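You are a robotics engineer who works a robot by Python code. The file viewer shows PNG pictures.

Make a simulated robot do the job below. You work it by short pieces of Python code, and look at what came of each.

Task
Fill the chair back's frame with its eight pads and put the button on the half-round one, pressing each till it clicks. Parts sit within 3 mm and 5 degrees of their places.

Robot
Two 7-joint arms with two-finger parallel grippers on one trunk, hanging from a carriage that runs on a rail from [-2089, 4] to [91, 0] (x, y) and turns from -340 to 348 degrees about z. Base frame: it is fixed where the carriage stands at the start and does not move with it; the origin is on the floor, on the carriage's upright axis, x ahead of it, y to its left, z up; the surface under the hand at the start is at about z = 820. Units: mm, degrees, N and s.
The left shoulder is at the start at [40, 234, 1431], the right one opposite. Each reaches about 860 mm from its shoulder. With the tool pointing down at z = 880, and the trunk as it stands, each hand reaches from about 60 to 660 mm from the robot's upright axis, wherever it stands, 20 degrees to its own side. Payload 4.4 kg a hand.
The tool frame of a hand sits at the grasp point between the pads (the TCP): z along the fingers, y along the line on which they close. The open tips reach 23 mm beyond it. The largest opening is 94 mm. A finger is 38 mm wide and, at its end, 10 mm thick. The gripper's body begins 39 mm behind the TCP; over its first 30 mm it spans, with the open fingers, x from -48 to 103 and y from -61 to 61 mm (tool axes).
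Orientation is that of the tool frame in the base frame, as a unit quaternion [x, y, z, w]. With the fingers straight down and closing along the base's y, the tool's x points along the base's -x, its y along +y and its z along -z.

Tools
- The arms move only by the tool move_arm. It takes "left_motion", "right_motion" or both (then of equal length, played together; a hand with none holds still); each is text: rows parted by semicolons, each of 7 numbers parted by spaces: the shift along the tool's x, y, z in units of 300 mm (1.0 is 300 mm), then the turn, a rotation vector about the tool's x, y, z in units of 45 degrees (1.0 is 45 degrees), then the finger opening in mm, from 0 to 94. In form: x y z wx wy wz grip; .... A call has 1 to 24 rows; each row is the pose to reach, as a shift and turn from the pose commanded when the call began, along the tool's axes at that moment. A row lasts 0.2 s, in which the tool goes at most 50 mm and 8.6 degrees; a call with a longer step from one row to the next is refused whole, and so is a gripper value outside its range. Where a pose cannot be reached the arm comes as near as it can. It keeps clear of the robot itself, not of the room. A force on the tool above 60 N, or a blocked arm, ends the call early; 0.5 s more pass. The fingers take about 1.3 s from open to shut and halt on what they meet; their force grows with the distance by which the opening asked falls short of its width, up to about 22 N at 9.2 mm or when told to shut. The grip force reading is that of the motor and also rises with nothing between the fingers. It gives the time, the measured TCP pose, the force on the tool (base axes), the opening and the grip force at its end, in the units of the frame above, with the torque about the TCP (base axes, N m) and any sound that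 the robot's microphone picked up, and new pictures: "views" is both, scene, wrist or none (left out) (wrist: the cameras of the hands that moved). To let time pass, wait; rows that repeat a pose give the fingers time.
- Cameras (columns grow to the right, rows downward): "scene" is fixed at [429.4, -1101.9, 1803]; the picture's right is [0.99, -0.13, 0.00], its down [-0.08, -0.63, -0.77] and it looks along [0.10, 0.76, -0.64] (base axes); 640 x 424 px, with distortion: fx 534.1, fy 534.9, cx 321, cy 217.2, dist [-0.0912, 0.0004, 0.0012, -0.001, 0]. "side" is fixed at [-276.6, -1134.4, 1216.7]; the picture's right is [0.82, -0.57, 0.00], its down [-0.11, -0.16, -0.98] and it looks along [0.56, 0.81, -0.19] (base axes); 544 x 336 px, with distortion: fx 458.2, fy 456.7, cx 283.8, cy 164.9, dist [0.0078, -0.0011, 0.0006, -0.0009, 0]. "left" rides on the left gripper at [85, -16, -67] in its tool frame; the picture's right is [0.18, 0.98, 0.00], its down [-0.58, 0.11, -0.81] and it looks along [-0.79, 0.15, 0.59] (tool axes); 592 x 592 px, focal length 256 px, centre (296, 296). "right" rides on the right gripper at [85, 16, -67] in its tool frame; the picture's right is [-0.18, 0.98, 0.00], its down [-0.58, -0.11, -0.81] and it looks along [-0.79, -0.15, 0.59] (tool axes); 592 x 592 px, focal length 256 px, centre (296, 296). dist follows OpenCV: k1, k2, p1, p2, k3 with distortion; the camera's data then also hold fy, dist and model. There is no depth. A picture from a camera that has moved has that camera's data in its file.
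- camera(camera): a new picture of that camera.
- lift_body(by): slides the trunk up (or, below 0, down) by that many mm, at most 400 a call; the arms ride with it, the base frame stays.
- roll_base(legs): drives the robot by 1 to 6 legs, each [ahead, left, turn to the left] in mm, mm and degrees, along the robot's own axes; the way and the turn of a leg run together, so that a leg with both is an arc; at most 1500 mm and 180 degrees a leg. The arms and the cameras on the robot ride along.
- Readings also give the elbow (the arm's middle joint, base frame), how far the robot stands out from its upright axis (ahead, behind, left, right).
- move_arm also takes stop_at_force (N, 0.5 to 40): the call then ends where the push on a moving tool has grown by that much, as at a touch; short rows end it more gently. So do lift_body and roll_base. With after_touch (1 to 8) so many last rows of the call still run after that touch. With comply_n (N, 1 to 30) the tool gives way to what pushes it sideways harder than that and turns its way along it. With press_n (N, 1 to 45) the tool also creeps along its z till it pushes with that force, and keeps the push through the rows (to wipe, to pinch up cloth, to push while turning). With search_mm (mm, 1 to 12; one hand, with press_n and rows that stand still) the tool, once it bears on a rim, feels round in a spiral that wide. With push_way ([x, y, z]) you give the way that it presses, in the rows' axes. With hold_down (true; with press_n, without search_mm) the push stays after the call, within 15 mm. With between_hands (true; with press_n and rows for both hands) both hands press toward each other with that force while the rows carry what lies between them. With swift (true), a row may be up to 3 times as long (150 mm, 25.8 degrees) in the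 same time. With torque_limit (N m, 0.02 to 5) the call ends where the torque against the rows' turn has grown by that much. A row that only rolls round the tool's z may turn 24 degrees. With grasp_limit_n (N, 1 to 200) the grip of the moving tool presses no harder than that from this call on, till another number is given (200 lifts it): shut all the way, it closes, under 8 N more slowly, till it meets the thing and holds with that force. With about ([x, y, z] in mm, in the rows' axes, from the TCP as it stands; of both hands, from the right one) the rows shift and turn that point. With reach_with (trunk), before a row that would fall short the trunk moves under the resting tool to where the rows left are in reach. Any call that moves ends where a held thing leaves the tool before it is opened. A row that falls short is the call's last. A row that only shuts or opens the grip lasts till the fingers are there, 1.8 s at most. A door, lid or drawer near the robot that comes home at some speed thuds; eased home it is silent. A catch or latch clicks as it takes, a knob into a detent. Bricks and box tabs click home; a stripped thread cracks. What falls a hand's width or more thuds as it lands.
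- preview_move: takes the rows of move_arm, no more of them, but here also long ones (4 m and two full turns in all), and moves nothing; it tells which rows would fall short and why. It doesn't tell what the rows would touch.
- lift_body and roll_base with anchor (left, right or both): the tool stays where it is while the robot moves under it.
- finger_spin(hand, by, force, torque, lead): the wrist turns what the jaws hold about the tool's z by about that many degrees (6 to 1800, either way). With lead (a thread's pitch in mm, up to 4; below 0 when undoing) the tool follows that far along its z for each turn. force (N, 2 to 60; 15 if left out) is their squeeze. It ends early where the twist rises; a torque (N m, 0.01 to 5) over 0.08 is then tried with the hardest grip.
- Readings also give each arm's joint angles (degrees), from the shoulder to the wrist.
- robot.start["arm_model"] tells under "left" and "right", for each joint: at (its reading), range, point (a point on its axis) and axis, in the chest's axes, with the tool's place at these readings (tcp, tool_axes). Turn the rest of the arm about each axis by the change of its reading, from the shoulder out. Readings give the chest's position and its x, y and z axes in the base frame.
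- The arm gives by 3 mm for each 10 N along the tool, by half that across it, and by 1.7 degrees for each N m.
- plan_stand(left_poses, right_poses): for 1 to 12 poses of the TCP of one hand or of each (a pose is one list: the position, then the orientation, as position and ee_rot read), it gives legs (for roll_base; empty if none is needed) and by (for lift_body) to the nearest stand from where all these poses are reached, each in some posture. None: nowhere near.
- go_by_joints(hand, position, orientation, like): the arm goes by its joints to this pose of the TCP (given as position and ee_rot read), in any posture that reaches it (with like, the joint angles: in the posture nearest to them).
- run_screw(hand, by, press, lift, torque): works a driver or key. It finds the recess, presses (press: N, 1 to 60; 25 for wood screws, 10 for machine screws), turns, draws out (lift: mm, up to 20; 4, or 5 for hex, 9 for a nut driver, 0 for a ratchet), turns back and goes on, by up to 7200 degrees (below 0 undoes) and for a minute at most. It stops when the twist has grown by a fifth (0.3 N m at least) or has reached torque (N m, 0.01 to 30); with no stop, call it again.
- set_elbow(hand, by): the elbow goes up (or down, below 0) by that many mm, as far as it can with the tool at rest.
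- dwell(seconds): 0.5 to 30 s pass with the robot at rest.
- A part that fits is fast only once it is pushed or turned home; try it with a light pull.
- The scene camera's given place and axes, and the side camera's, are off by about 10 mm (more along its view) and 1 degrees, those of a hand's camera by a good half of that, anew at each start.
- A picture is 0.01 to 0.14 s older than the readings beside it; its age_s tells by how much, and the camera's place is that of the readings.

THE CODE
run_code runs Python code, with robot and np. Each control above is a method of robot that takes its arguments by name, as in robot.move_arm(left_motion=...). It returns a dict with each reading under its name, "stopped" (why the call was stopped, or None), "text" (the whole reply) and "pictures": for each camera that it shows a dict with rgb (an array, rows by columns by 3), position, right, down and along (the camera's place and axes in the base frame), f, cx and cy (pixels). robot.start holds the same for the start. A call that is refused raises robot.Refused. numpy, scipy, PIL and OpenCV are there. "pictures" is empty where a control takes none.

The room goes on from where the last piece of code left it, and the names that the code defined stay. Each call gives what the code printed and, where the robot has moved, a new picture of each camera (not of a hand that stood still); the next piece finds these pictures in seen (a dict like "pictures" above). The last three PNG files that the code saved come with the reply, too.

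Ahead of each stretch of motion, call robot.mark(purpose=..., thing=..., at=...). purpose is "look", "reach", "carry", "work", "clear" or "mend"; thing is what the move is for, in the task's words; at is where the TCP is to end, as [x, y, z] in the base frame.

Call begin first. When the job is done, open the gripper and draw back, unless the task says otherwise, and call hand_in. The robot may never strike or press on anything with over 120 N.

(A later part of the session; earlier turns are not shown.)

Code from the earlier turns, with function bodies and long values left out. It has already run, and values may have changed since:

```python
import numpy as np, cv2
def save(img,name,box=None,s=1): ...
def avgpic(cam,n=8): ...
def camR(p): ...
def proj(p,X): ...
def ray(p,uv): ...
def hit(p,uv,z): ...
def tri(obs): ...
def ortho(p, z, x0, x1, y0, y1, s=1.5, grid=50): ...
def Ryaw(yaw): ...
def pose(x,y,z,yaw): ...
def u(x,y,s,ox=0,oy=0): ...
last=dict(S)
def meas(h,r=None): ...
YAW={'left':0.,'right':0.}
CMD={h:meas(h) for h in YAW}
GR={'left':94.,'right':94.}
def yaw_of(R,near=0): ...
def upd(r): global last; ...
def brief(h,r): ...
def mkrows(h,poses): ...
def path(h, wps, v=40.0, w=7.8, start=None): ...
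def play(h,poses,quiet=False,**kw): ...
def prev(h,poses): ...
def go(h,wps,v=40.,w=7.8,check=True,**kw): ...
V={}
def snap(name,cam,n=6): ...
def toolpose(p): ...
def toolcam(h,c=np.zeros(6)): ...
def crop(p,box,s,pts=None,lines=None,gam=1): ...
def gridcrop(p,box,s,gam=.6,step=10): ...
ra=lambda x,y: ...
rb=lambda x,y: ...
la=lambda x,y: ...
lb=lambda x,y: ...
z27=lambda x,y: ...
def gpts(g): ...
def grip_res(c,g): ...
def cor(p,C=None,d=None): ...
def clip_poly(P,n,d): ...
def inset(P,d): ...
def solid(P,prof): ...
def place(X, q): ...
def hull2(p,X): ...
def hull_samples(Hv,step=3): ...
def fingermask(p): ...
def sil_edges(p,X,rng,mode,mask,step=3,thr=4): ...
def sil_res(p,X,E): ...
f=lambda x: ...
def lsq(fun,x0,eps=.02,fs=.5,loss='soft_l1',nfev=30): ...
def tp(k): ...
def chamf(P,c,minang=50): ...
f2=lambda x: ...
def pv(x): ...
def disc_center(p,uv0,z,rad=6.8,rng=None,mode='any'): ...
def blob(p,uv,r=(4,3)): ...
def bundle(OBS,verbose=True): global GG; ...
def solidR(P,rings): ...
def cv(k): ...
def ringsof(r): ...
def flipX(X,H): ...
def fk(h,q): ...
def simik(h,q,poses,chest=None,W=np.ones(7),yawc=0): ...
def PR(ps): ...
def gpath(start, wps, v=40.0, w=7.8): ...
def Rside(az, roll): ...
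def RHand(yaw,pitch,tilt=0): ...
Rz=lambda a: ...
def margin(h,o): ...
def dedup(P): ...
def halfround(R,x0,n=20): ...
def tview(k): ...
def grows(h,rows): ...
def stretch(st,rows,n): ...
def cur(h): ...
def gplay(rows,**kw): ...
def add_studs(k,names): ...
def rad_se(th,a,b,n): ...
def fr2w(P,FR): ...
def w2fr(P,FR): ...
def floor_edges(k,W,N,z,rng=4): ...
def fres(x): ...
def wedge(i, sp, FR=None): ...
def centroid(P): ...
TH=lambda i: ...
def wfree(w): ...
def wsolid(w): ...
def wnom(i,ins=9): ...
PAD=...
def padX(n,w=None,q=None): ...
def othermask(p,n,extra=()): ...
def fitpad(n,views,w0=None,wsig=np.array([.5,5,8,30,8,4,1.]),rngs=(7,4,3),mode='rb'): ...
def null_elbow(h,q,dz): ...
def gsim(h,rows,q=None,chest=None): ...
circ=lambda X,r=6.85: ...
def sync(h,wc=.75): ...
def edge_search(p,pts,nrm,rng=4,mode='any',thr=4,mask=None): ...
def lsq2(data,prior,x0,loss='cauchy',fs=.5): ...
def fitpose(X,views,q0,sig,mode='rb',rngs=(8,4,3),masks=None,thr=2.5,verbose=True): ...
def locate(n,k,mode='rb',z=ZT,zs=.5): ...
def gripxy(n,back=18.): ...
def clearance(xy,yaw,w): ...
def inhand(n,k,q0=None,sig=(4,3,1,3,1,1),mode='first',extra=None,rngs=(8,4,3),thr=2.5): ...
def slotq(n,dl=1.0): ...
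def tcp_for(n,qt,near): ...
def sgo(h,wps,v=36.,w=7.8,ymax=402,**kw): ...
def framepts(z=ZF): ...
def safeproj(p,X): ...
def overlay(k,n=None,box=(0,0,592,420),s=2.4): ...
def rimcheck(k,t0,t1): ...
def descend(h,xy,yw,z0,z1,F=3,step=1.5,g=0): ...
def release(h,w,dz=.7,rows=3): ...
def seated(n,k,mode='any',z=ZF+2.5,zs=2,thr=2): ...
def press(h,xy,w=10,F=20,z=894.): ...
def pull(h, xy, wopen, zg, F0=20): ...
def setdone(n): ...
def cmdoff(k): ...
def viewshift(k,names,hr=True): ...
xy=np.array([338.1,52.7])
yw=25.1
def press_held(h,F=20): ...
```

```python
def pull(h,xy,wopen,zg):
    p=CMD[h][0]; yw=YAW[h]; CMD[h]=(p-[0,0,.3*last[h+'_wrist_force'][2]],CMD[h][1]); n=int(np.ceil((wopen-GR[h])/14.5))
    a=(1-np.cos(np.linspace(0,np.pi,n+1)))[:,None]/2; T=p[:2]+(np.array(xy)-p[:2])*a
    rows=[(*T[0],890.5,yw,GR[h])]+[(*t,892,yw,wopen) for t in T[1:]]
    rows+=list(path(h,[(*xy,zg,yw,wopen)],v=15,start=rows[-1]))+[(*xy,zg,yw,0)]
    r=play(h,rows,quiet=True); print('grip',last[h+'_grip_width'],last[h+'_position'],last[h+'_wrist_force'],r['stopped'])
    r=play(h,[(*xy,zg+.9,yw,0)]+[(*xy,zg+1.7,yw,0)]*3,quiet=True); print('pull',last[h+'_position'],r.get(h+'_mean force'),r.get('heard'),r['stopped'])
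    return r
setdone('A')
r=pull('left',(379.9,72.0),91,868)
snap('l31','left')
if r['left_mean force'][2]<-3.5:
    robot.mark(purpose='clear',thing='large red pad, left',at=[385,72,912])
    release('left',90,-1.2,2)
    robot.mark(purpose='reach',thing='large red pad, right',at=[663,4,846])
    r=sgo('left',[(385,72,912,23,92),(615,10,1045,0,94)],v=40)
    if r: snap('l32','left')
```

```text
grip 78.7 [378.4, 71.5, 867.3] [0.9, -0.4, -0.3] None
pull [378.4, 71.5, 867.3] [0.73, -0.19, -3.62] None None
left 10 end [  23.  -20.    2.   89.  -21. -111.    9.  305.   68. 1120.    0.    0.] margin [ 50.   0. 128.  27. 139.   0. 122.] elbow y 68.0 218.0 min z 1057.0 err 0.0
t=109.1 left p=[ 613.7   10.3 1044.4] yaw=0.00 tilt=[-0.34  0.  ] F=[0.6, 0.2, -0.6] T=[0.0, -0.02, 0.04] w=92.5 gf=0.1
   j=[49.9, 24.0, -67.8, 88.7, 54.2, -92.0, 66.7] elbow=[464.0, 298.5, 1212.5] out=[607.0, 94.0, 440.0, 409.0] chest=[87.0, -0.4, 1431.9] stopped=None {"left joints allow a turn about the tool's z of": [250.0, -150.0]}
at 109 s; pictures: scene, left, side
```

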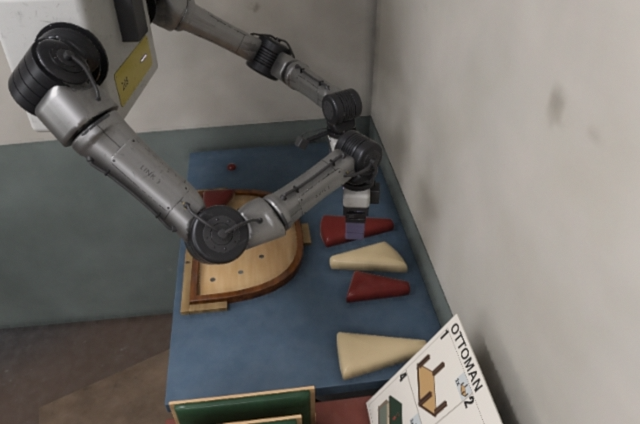

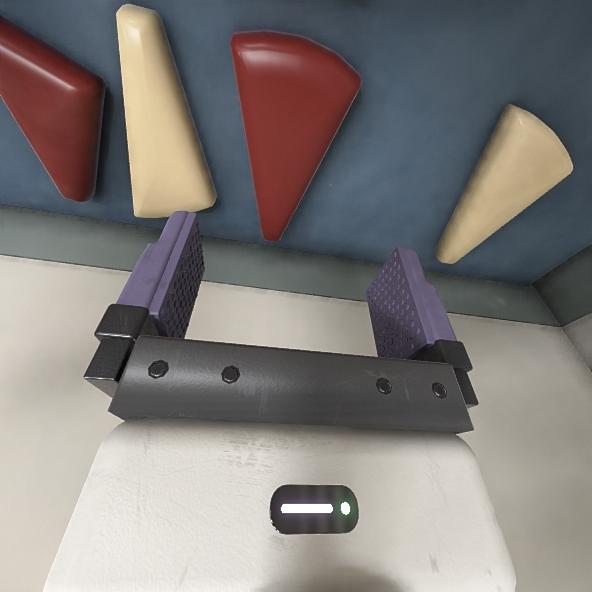

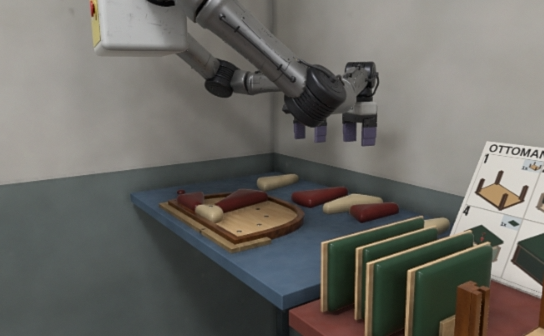

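```python
wD=PAD['D']['w'].copy(); PAD['D']['w']=wD*[1,1,1,0,1,0,1]; fitpad('D',['l32','r0'],wsig=np.array([.05,2,3,30,3,3,.3]),mode='first'); PAD['D']['w']=wD
robot.mark(purpose='reach',thing='small red pad, right',at=[684,-223,846])
r=robot.lift_body(by=-110); upd(r); brief('right',r); brief('left',r)
snap('r33','right'); snap('l33','left'); print(sync('right',.6),sync('left',.6))
locate('F','r33','first',z=820.5); locate('D','l33','first',z=820.5)
print(gripxy('F'),clearance(gripxy('F'),PAD['F']['q'][2],79))
```

```text
D [645.22   3.99 179.71] [ 12.84  56.91 262.61   2.25  -5.71   1.15   2.31] [-0.34  0.12  0.34 -0.12] [185, 165] 0.15
t=111.0 right p=[ 612.  -212.7  952. ] yaw=-11.82 tilt=[-0.09  0.24] F=[-0.3, 0.1, 0.4] T=[0.0, -0.02, -0.02] w=82.7 gf=0.0
   j=[42.9, 17.8, -48.4, 83.3, 42.5, -101.4, 45.2] elbow=[328.5, -374.2, 1071.0] out=[607.0, 94.0, 441.0, 409.0] chest=[87.7, -1.2, 1322.0] stopped=None {}
t=111.0 left p=[615.   10.7 933.9] yaw=0.11 tilt=[-0.23 -0.11] F=[1.3, -0.7, -0.9] T=[-0.03, 0.0, 0.01] w=92.5 gf=0.0
   j=[50.4, 24.3, -68.5, 88.9, 54.6, -91.5, 67.2] elbow=[462.9, 301.6, 1107.6] out=[607.0, 94.0, 441.0, 409.0] chest=[87.7, -1.2, 1322.0] stopped=None {}
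[ 611.06 -212.94  951.38] [614.6   10.51 933.44]
fit [ 664.75 -219.75  821.97  168.27   -0.     -0.  ] n [165] med 0.21
fit [643.61   3.35 821.01 179.8    0.     0.01] n [227] med 0.12
[ 682.67 -221.98] {'E': 12.2, 'F': 6.0}
at 111 s; pictures: scene, right, left, side
```

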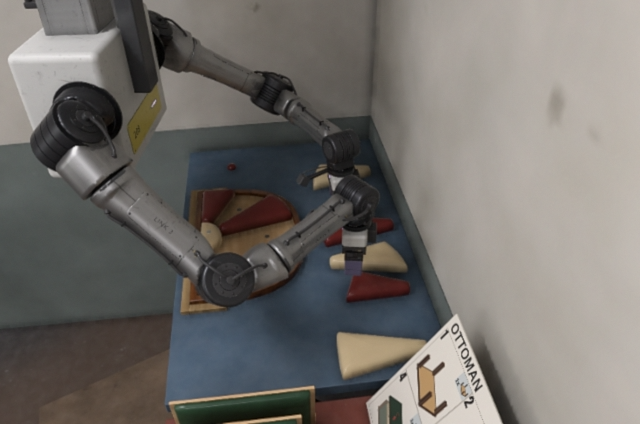

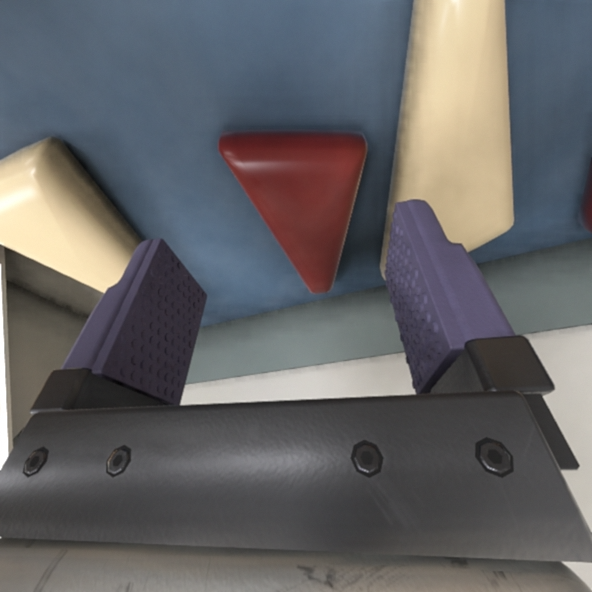

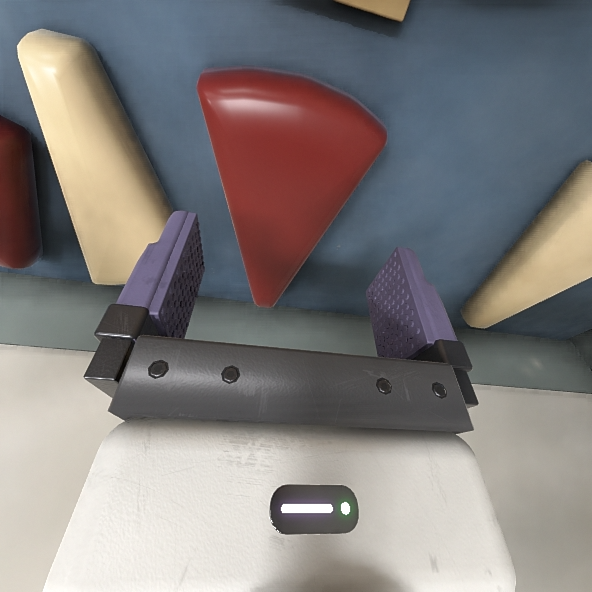

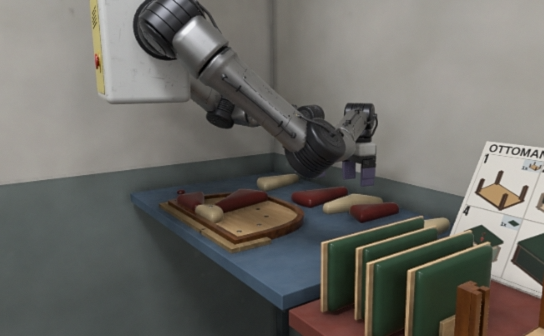

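```python
YAW['right']=yaw_of(CMD['right'][1],0); YAW['left']=yaw_of(CMD['left'][1],0)
do,dy=cmdoff('r33'); g=gripxy('F')+do[:2]; yw=PAD['F']['q'][2]-180+dy; print(do,g,yw)
r=sgo('right',[(*(g-[4,-1]),893,yw,79),(*g,846,yw,79)],v=28)
snap('r34','right'); tp('r34')
save(inhand('F','r34',[-18,PAD['F']['yax'],-26.5,180,0,0],(4,3,1,3,.1,.1)),'a.png')
```

```text
[ 0.62  0.16 -0.69] [ 683.3  -221.82] -11.727279141544585
right 7 end [  49.    5.  -51.   43.   40.  -79.   30.  377. -300. 1091.    0.    0.] margin [110.  28.  96.  41. 122.  15. 128.] elbow y -370.0 -300.0 min z 1073.0 err 0.0
t=112.9 right p=[ 682.8 -220.5  845.1] yaw=-11.71 tilt=[-0.25 -0.2 ] F=[0.2, -0.2, -0.9] T=[0.0, -0.01, -0.03] w=79.7 gf=0.0
   j=[49.0, 4.9, -50.3, 42.5, 38.8, -79.5, 29.4] elbow=[376.4, -298.5, 1088.6] out=[677.0, 94.0, 441.0, 326.0] chest=[87.6, -1.2, 1321.9] stopped=None {"right joints allow a turn about the tool's z of": [160.0, -210.0]}
r34 cam-derived [ 682.71 -220.68  845.87] -11.73 [-0.14 -0.11] cmd [ 683.3  -221.82  846.  ]
fit [-20.5   -1.9  -23.46 179.98  -0.02   0.16] n [224] med 0.15
at 113 s; pictures: scene, right, side, a.png
```

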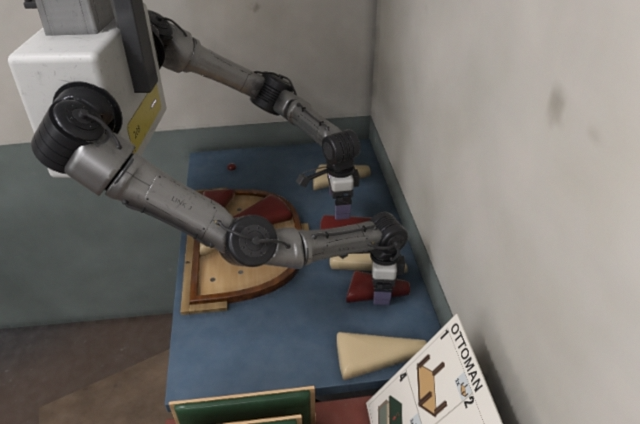

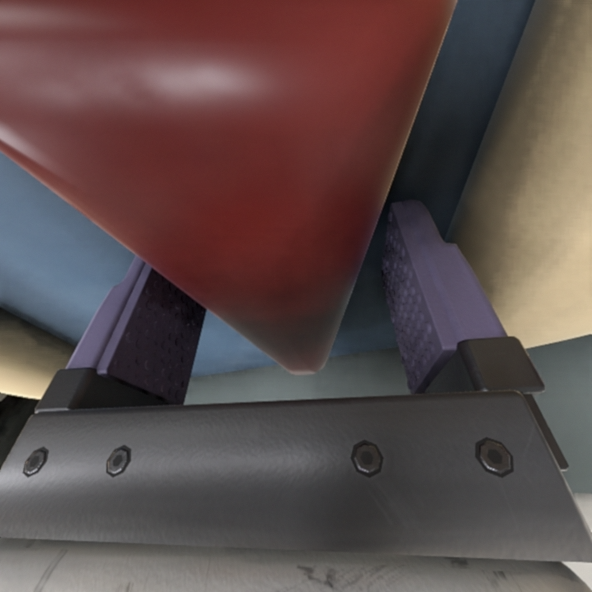

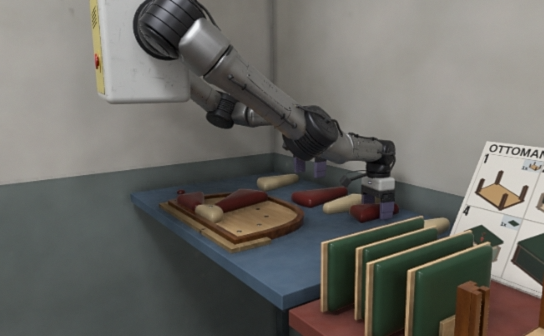

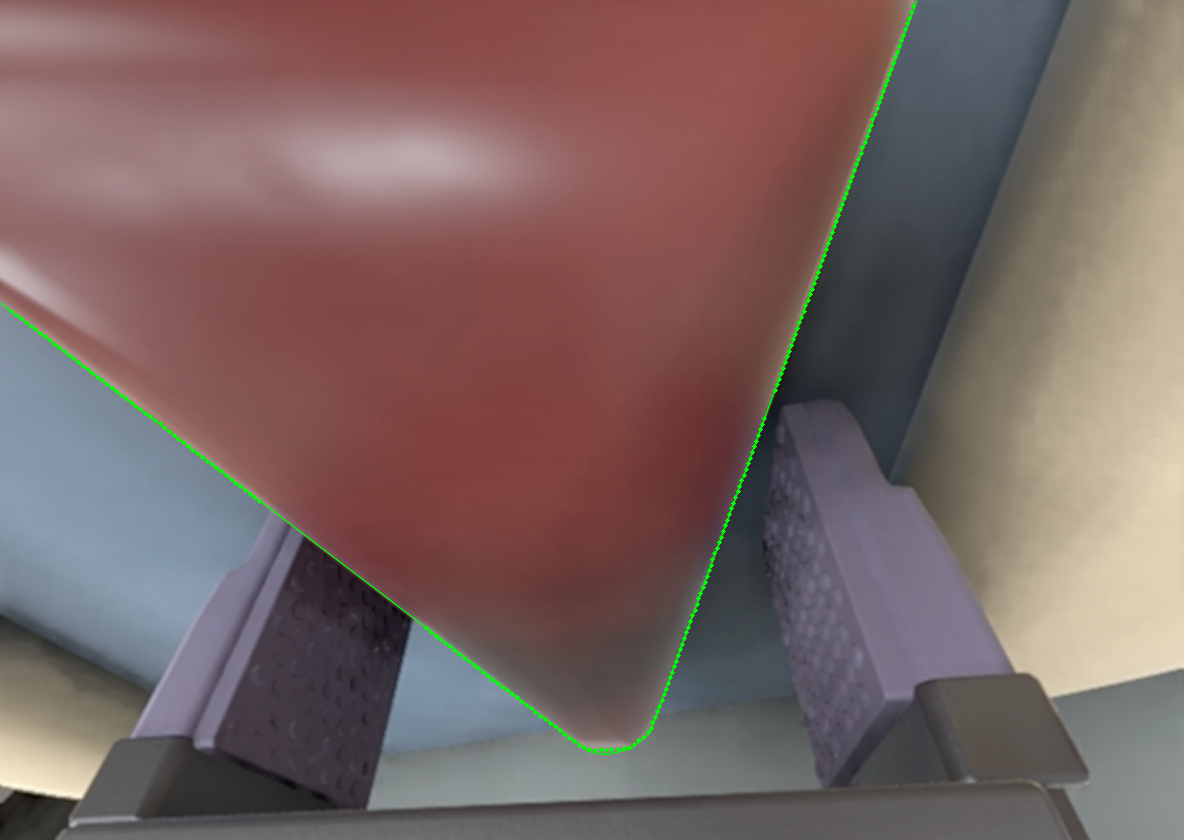

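```python
q_before=PAD['F']['qh'].copy()
r=play('right',[(*g,846,yw,0)])
snap('r35','right'); inhand('F','r35',sig=(4,3,.3,3,.3,.1))
PAD['F']['qraw']=PAD['F']['qh'].copy(); PAD['F']['qh'][0]+=-18.3-q_before[0]
xy,yw=tcp_for('F',slotq('F',.5),103); print(PAD['F']['qh'],slotq('F',.5),xy,yw)
if 62<last['right_grip_width']<67:
    robot.mark(purpose='carry',thing='small red pad, right',at=[*xy,867])
    r=sgo('right',[(g[0]-6,g[1],903,-10,0),(410,-150,915,72,0),(xy[0]+1,xy[1]-1,900,yw,0)],v=34,w=7.5)
    if r: snap('r36','right'); tp('r36'); save(overlay('r36','F'),'a.png')
```

```text
t=114.0 right p=[ 682.6 -220.4  844.9] yaw=-11.71 tilt=[-0.25 -0.2 ] F=[0.1, -0.7, 0.1] T=[0.02, 0.04, -0.01] w=64.2 gf=22.7
   j=[49.0, 4.9, -50.3, 42.6, 38.7, -79.5, 29.4] elbow=[377.1, -296.1, 1088.8] out=[677.0, 94.0, 441.0, 326.0] chest=[87.5, -1.2, 1321.9] stopped=None {'left_mean force': [0.06, 0.14, 0.18], 'right_mean force': [0.06, 0.17, -0.05], "right joints allow a turn about the tool's z of": [160.0, -210.0]}
fit [-20.07  -0.99 -23.18 179.85  -0.13   0.21] n [200] med 0.14
[-17.87  -0.99 -23.18 179.85  -0.13   0.21] [ 270.63 -137.02  -77.28] [ 265.68 -119.82] 102.86533942215965
right 19 end [  30.   33.  -89.  133.   31.  -99.  -18.  220. -443. 1036.    0.    0.] margin [ 96.  29.  58.  11. 119.  16. 140.] elbow y -445.0 -308.0 min z 1036.0 err 0.0
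t=118.3 right p=[ 266.5 -121.   898.2] yaw=102.82 tilt=[0.12 0.34] F=[0.3, 0.7, -0.7] T=[0.05, -0.01, 0.01] w=64.2 gf=22.1
   j=[30.9, 33.5, -90.0, 133.3, 31.2, -98.1, -17.6] elbow=[222.9, -444.5, 1038.4] out=[571.0, 94.0, 441.0, 478.0] chest=[87.4, -1.2, 1321.7] stopped=None {"right joints allow a turn about the tool's z of": [250.0, -200.0]}
r36 cam-derived [ 265.22 -120.35  898.21] 102.72 [0.11 0.27] cmd [ 266.68 -120.82  900.  ]
at 118 s; pictures: scene, right, side, a.png
```

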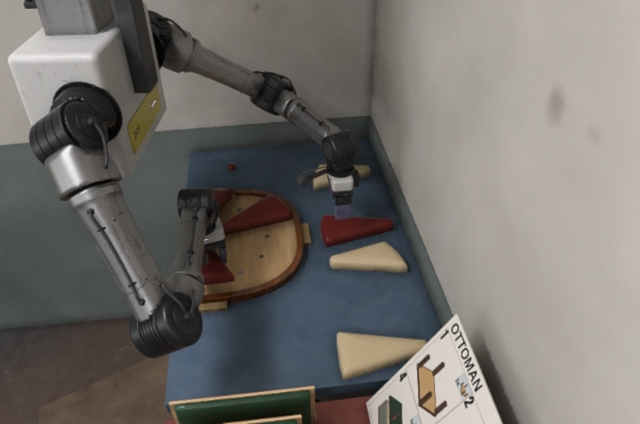

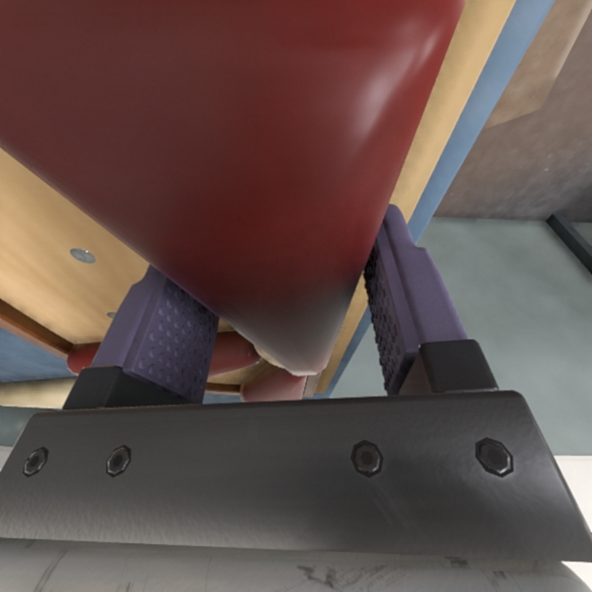

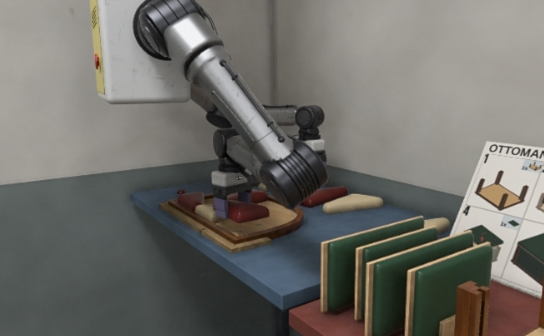

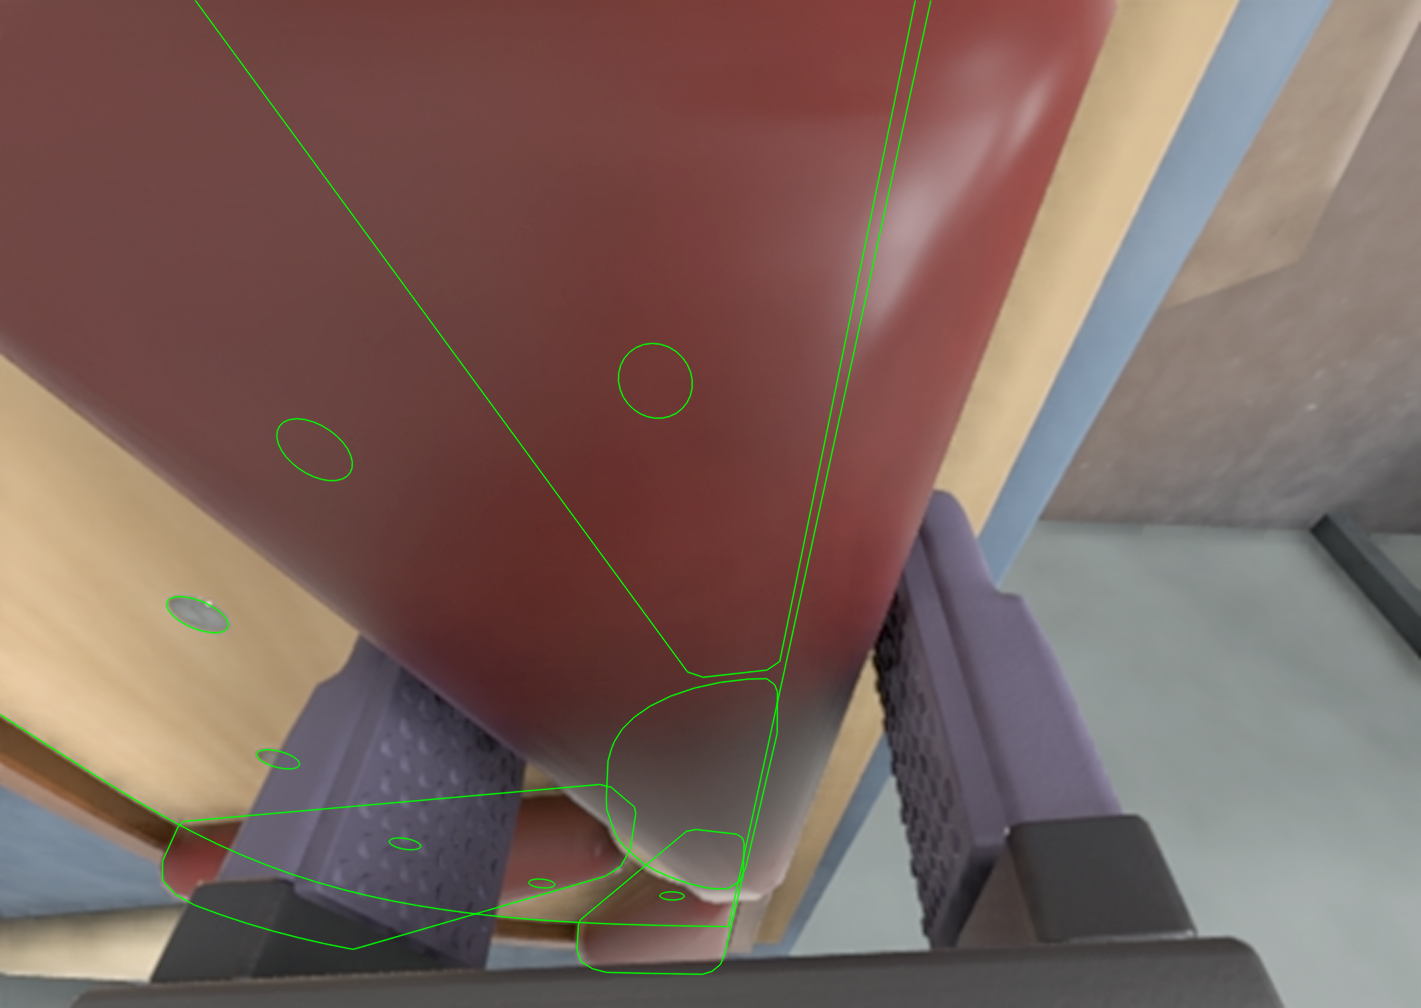

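```python
viewshift('r36',['s2']); qk=PAD['F']['qh'].copy()
m=fingermask(V['r36']); m[335:]=True
inhand('F','r36',PAD['F']['qraw'],sig=(.3,3,.3,3,.3,.1),mode='any',extra=m,rngs=(4,3)); PAD['F']['qh']=qk
xy=np.array([266.9,-120.1]); yw=102.95
r=sgo('right',[(*xy,884,yw,0)],v=12)
r=descend('right',xy,yw,884,862,F=3,step=2.2)
snap('r37','right'); tp('r37'); save(overlay('r37','F'),'a.png')
```

```text
s2 6.8 [-0.1   0.16]
fit [-20.13  -1.12 -23.34 179.8   -0.17   0.22] n [154] med 0.06
right 3 end [  30.   33.  -91.  131.   30.  -96.  -18.  220. -444. 1036.    0.    0.] margin [ 96.  56.  56.  11. 133.  17. 154.] elbow y -444.0 -444.0 min z 1036.0 err 0.0
t=119.1 right p=[ 266.3 -119.4  881.8] yaw=102.82 tilt=[0.05 0.25] F=[0.0, -0.2, -0.7] T=[0.02, 0.01, -0.02] w=64.2 gf=22.1
   j=[30.1, 33.5, -90.7, 130.8, 29.9, -95.8, -18.5] elbow=[217.9, -444.2, 1038.4] out=[571.0, 94.0, 441.0, 478.0] chest=[87.5, -1.1, 1321.7] stopped=None {"right joints allow a turn about the tool's z of": [250.0, -200.0]}
t=121.5 right p=[ 266.5 -120.5  867.8] yaw=102.75 tilt=[0.05 0.25] F=[0.9, 0.1, 0.7] T=[-0.01, 0.06, 0.0] w=64.2 gf=22.0
   j=[29.4, 33.5, -91.3, 128.6, 28.7, -93.7, -19.2] elbow=[212.4, -446.4, 1035.4] out=[571.0, 94.0, 441.0, 479.0] chest=[87.5, -1.2, 1321.6] stopped=stopped in row 9 (right hand): the force on the tool changed by as much as was asked; the commanded pose now lies on the row's line, as far along as the tool got {"right joints allow a turn about the tool's z of": [250.0, -200.0], 'stopped in row 9 (right hand)': "the force on the tool changed by as much as was asked; the commanded pose now lies on the row's line, as far along as the tool got"}
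r37 cam-derived [ 265.68 -119.34  868.69] 102.74 [0.1 0.2] cmd [ 266.9  -120.1   867.43]
at 121 s; pictures: scene, right, side, a.png
```

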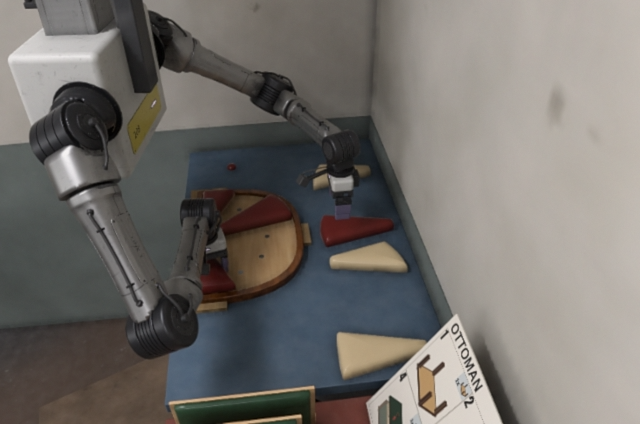

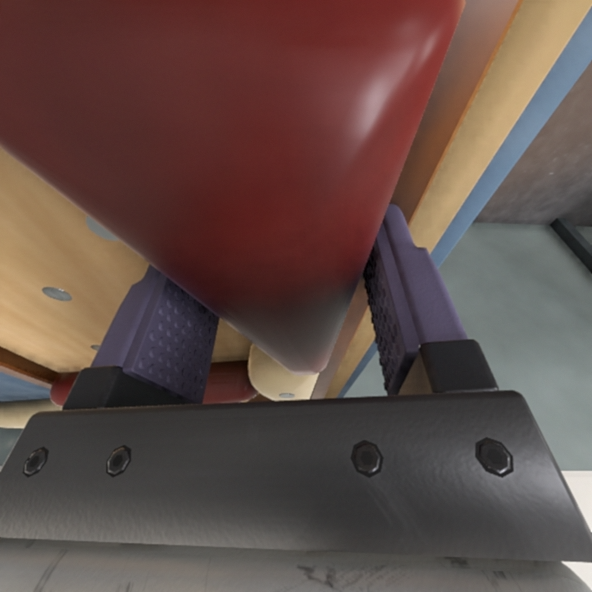

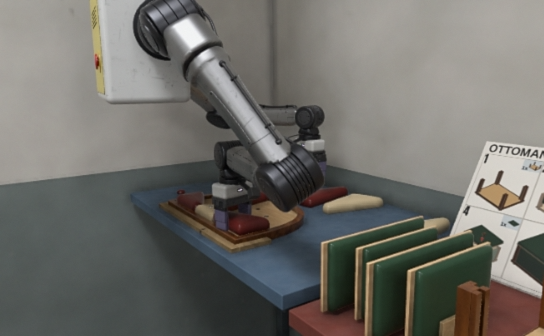

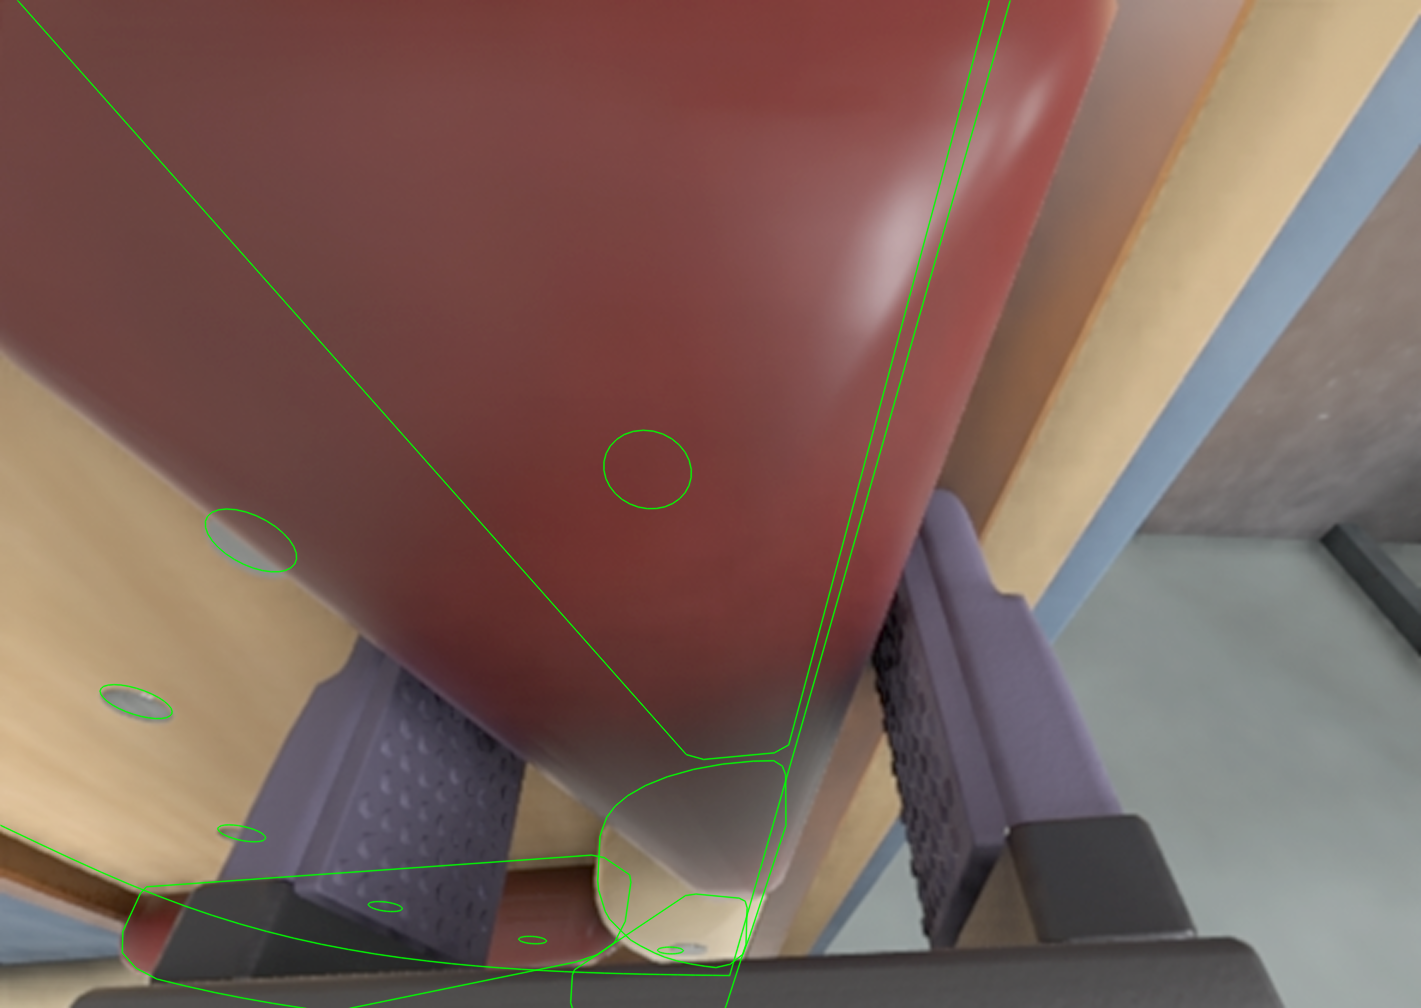

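```python
r=release('right',72); print(r.get('heard'))
robot.mark(purpose='work',thing='small red pad, right',at=[271,-137.5,889])
r=go('right',[(*xy,898,yw,70)],v=20)
snap('r38','right'); tp('r38'); save(seated('F','r38'),'a.png')
```

```text
None
t=123.6 right p=[ 267.1 -120.5  897.9] yaw=103.23 tilt=[-0.11  0.23] F=[0.1, -0.2, 0.0] T=[-0.01, 0.02, -0.01] w=71.8 gf=0.0
   j=[30.9, 33.3, -89.9, 133.2, 31.3, -98.2, -18.1] elbow=[220.4, -442.3, 1038.4] out=[571.0, 94.0, 441.0, 477.0] chest=[87.5, -1.3, 1321.7] stopped=None {"right joints allow a turn about the tool's z of": [250.0, -200.0]}
r38 cam-derived [ 265.63 -119.79  899.36] 103.2 [0.06 0.18] cmd [ 266.9 -120.1  898. ]
fit [ 270.76 -141.15  837.62  -77.11    0.11    0.62] n [247] med 0.19
   off slot (along, across, z, yaw): [ 4.16 -0.78] 5.0 0.18
at 124 s; pictures: scene, right, side, a.png
```

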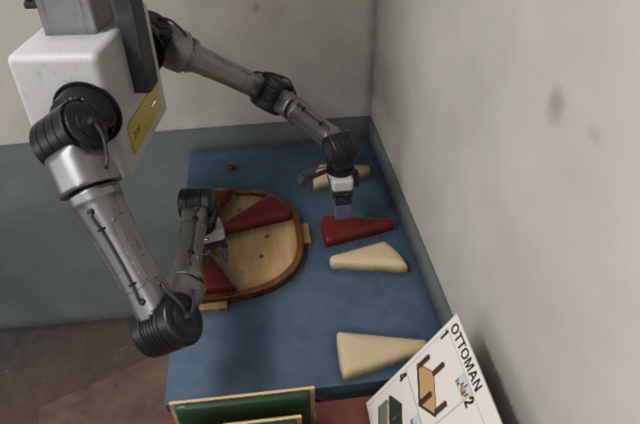

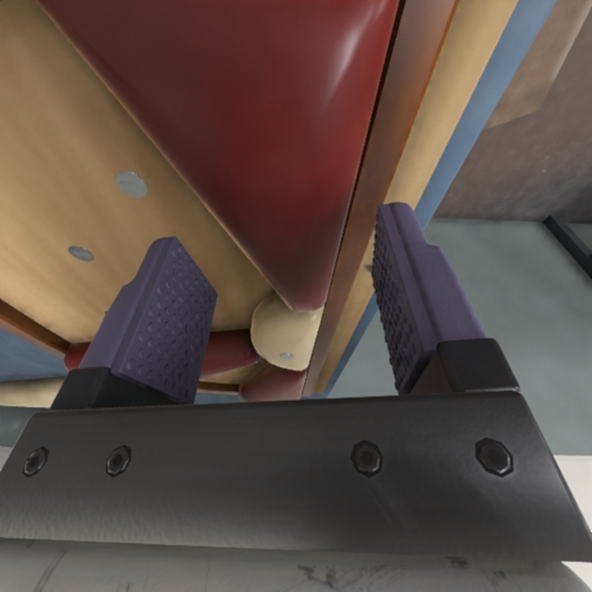

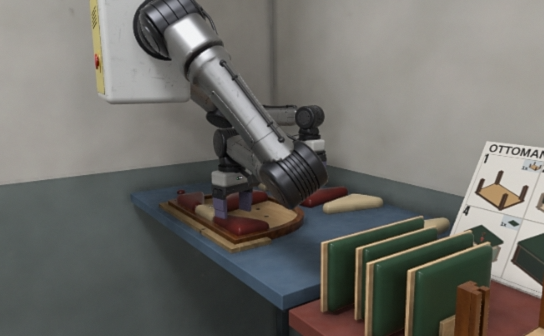

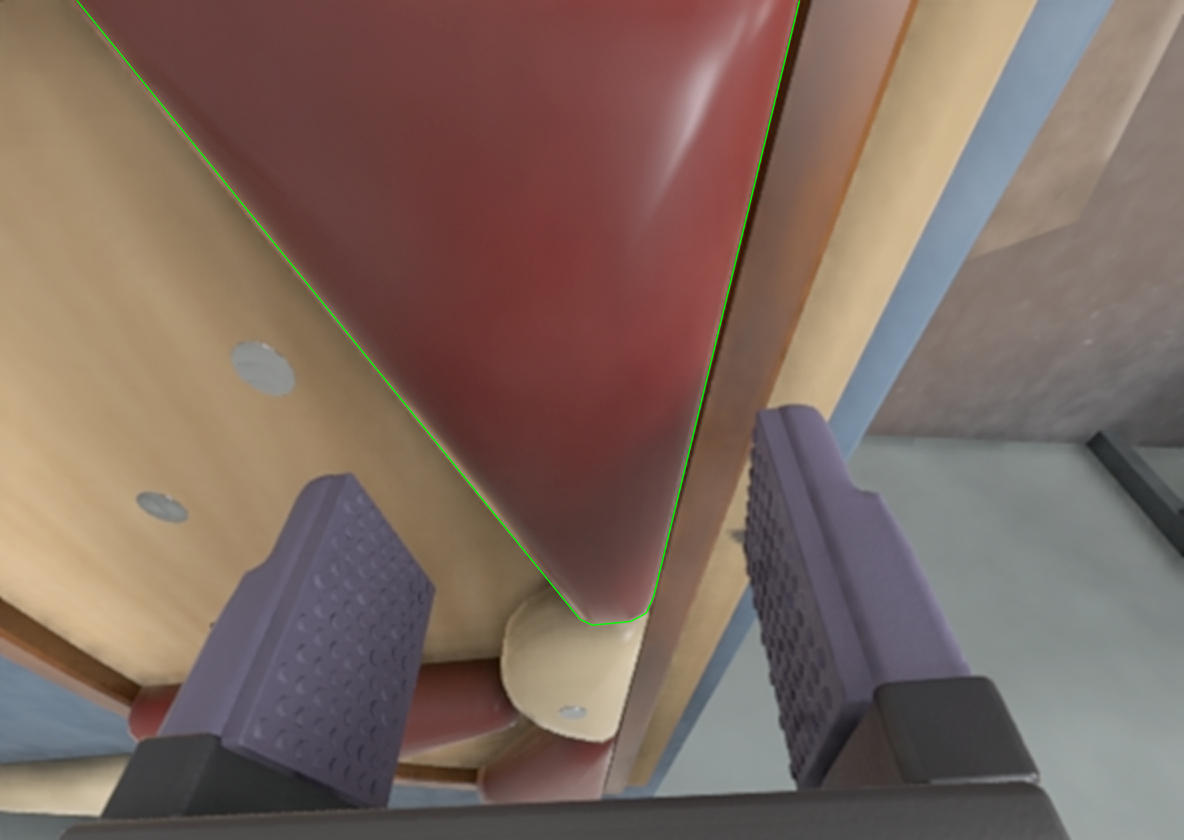

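```python
r=press('right',(271.5,-137.8))
if r.get('heard'):
    setdone('F'); r=pull('right',xy,76,869.3)
```

```text
t=127.4 right p=[ 271.4 -137.2  888.5] yaw=103.24 tilt=[-0.02  0.16] F=[-2.6, 0.9, 20.9] T=[-0.21, 0.03, -0.06] w=10.2 gf=0.0
   j=[30.9, 36.2, -89.8, 132.3, 31.0, -95.0, -20.2] elbow=[212.9, -460.4, 1048.1] out=[571.0, 94.0, 440.0, 495.0] chest=[87.5, -1.3, 1321.7] stopped=None {'left_mean force': [-0.33, -0.04, 0.1], 'right_mean force': [-2.17, 0.68, 15.0], "right joints allow a turn about the tool's z of": [260.0, -200.0], 'heard': 'snap'}
grip 64.6 [265.6, -120.7, 868.0] [-2.2, 0.3, -0.2] None
pull [265.9, -121.0, 868.0] [-1.36, 0.43, -6.28] None None
at 132 s; pictures: scene, right, side
```

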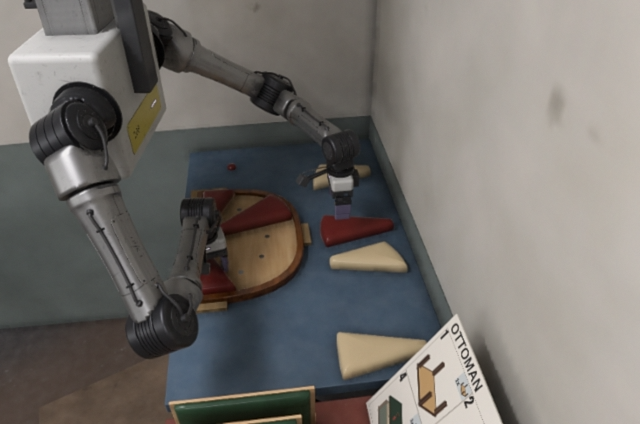

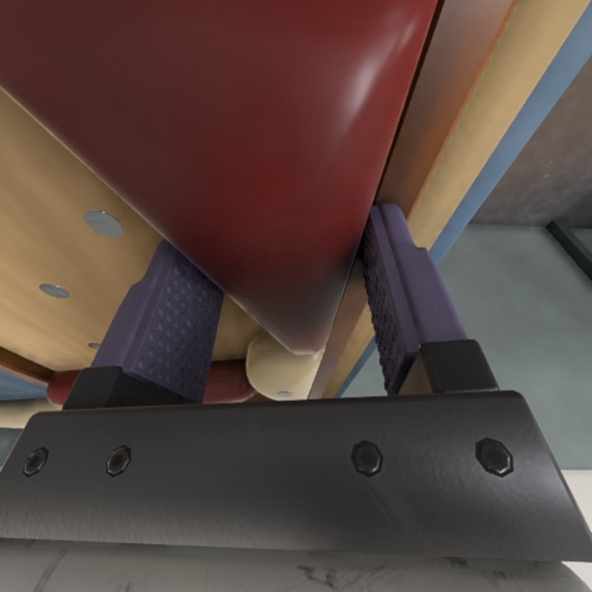

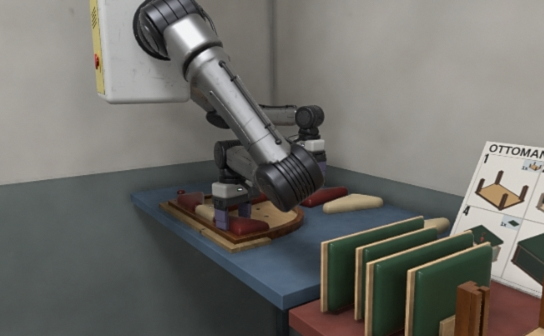

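```python
print('board bottom',tri([(cv('r0'),u(124,372,2.6)),(cv('r1'),z27(781,324)),(cv('r17'),np.array([62,178.])),(cv('sc0'),u(879,968,2.4))]))
print('support foot',hit(cv('r0'),[u(320,650,2.6)],800),hit(cv('r1'),[z27(980,420)],800))
GA=tri([(cv('sc0'),u(406,966,2.4)),(cv('sd0'),u(899,679,2.8))])[0]; GB=tri([(cv('sc0'),u(754,928,2.4)),(cv('sd0'),u(1178,604,2.8))])[0]; print(GA,GB)
def segd(P,A,B):
    t=np.clip((P-A)@(B-A)/((B-A)@(B-A)),0,1); return np.linalg.norm(P-(A+t[:,None]*(B-A)),axis=1)
ps=path('right',[(275,-125,915,98,74),(590,-385,945,-2.3,94)],40); o=gsim('right',PR(ps)); print(segd(o[:,7:10],GA,GB).round())
o2=gsim('right',PR(path('right',[(644,-410,895,-2.3,94),(644,-410,846,-2.3,94)],start=ps[-1])),o[-1,:7]); print(segd(o2[:,7:10],GA,GB).round())
o3=gsim('right',PR(path('right',[(636,-402,905,0,0),(560,-280,925,40,0),(397,4,915,180,0)],start=[644,-410,846,-2.3,0])),o2[-1,:7]); print(segd(o3[:,7:10],GA,GB).round())
g=gripxy('D'); ps=path('left',[(*g,890,0,94),(*g,846,0,94),(g[0]-8,g[1],912,-4,0),(382,-66,905,-206,0)]); o=gsim('left',PR(ps)); print(o[:,8].round())
```

```text
board bottom (array([ 589.4 , -510.45,  806.38]), [array([-1.3, -0.4]), array([-0.5,  0.6]), array([ 0.4, -2. ]), array([ 1.1, -0.3])])
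support foot [[ 783.94 -558.11  800.  ]] [[ 790.16 -516.89  800.  ]]
[ 213.42 -538.12  936.66] [ 476.39 -539.17  937.35]
right 16 end [  42.   36.  -47.   83.   53.  -94.   23.  277. -478. 1104.    0.    0.] margin [ 96.  57.  57.   9. 111.  14. 149.] elbow y -497.0 -444.0 min z 1037.0 err 0.0
[138. 139. 138. 138. 139. 141. 144. 148. 152. 155. 158. 162. 166. 171. 175. 178.]
right 5 end [  47.   25.  -50.   49.   49.  -78.    8.  329. -415. 1097.    0.    0.] margin [110.  48.  97.  47. 112.  23. 151.] elbow y -471.0 -415.0 min z 1097.0 err 0.0
[182. 192. 199. 200. 202.]
right 27 end [  54.   10.  -97.  108.   52.  -90.  -89.  375. -322. 1097.    0.    0.] margin [108.  33.  50.  34. 112.  21.  83.] elbow y -459.0 -322.0 min z 1081.0 err 0.0
[198. 195. 187. 182. 179. 176. 175. 174. 174. 174. 175. 176. 179. 182. 185. 190. 195. 201. 208. 215. 224. 232. 241. 250. 260. 266. 269.]
left 32 end [  66.   13. -112.  113.   57.  -76.  -88.  507.  221. 1161.    0.    0.] margin [104.  36.  35.  31. 107.  25.  84.] elbow y 221.0 300.0 min z 1095.0 err 0.1
[291. 270. 256. 258. 272. 281. 286. 291. 294. 297. 299. 300. 300. 300. 300. 299. 297. 295. 293. 290. 286. 282. 277. 272. 266. 260. 254. 246. 239. 230. 224. 221.]
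at 132 s; pictures: none, as the robot has not moved
```

```python
def G3(ps): return [(np.array(a[:3],float),Ryaw(a[3]),a[4]) for a in ps]
robot.mark(purpose='clear',thing='small red pad, right',at=[275,-125,915])
release('right',73,-1.2,2)
do,dy=cmdoff('l33'); g=gripxy('D',20)+do[:2]; yw=PAD['D']['q'][2]-180+dy; print(do,g,yw)
pr=path('right',[(275,-125,915,98,74),(590,-392,945,-2.3,94)],40)
pl=path('left',[(*(g-[3,0]),890,yw,94),(*g,846.5,yw,94)],24)
robot.mark(purpose='reach',thing='large red pad, right',at=[*g,846.5])
r=gplay({'right':G3(pr),'left':[cur('left')]*(len(pr)-len(pl))+G3(pl)})
snap('l39','left'); snap('r39','right'); tp('l39'); tp('r39')
save(inhand('D','l39',[-20,PAD['D']['yax'],-26.5,180,0,0],(4,3,1,3,.1,.1)),'a.png')
```

```text
[ 0.26  0.13 -0.79] [663.88   3.7 ] -0.19808188113916003
t=136.5 right p=[ 590.3 -391.2  942.7] yaw=-2.06 tilt=[-0.11  0.35] F=[-0.3, 0.6, -0.3] T=[-0.03, -0.01, -0.01] w=93.6 gf=0.0
   j=[42.4, 36.5, -46.3, 82.1, 52.8, -93.6, 21.8] elbow=[274.2, -479.9, 1103.6] out=[622.0, 94.0, 390.0, 523.0] chest=[88.0, 0.2, 1322.2] stopped=None {"left joints allow a turn about the tool's z of": [230.0, -150.0], "right joints allow a turn about the tool's z of": [210.0, -200.0]}
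t=136.5 left p=[663.8   3.2 846.1] yaw=-0.46 tilt=[-0.11  0.  ] F=[-0.2, -0.4, -0.1] T=[-0.01, 0.03, -0.02] w=92.5 gf=0.0
   j=[49.1, 15.7, -69.5, 63.8, 51.7, -79.1, 54.1] elbow=[460.4, 246.1, 1089.3] out=[622.0, 94.0, 390.0, 523.0] chest=[88.0, 0.2, 1322.2] stopped=None {"left joints allow a turn about the tool's z of": [230.0, -150.0], "right joints allow a turn about the tool's z of": [210.0, -200.0]}
l39 cam-derived [663.19   3.4  845.15] -0.52 [-0.22 -0.1 ] cmd [663.88   3.7  846.5 ]
r39 cam-derived [ 589.45 -391.18  944.55] -2.11 [-0.17  0.29] cmd [ 590. -392.  945.]
fit [-20.22  -0.02 -24.63 180.17   0.     0.13] n [234] med 0.09
at 136 s; pictures: scene, right, left, side, a.png
```

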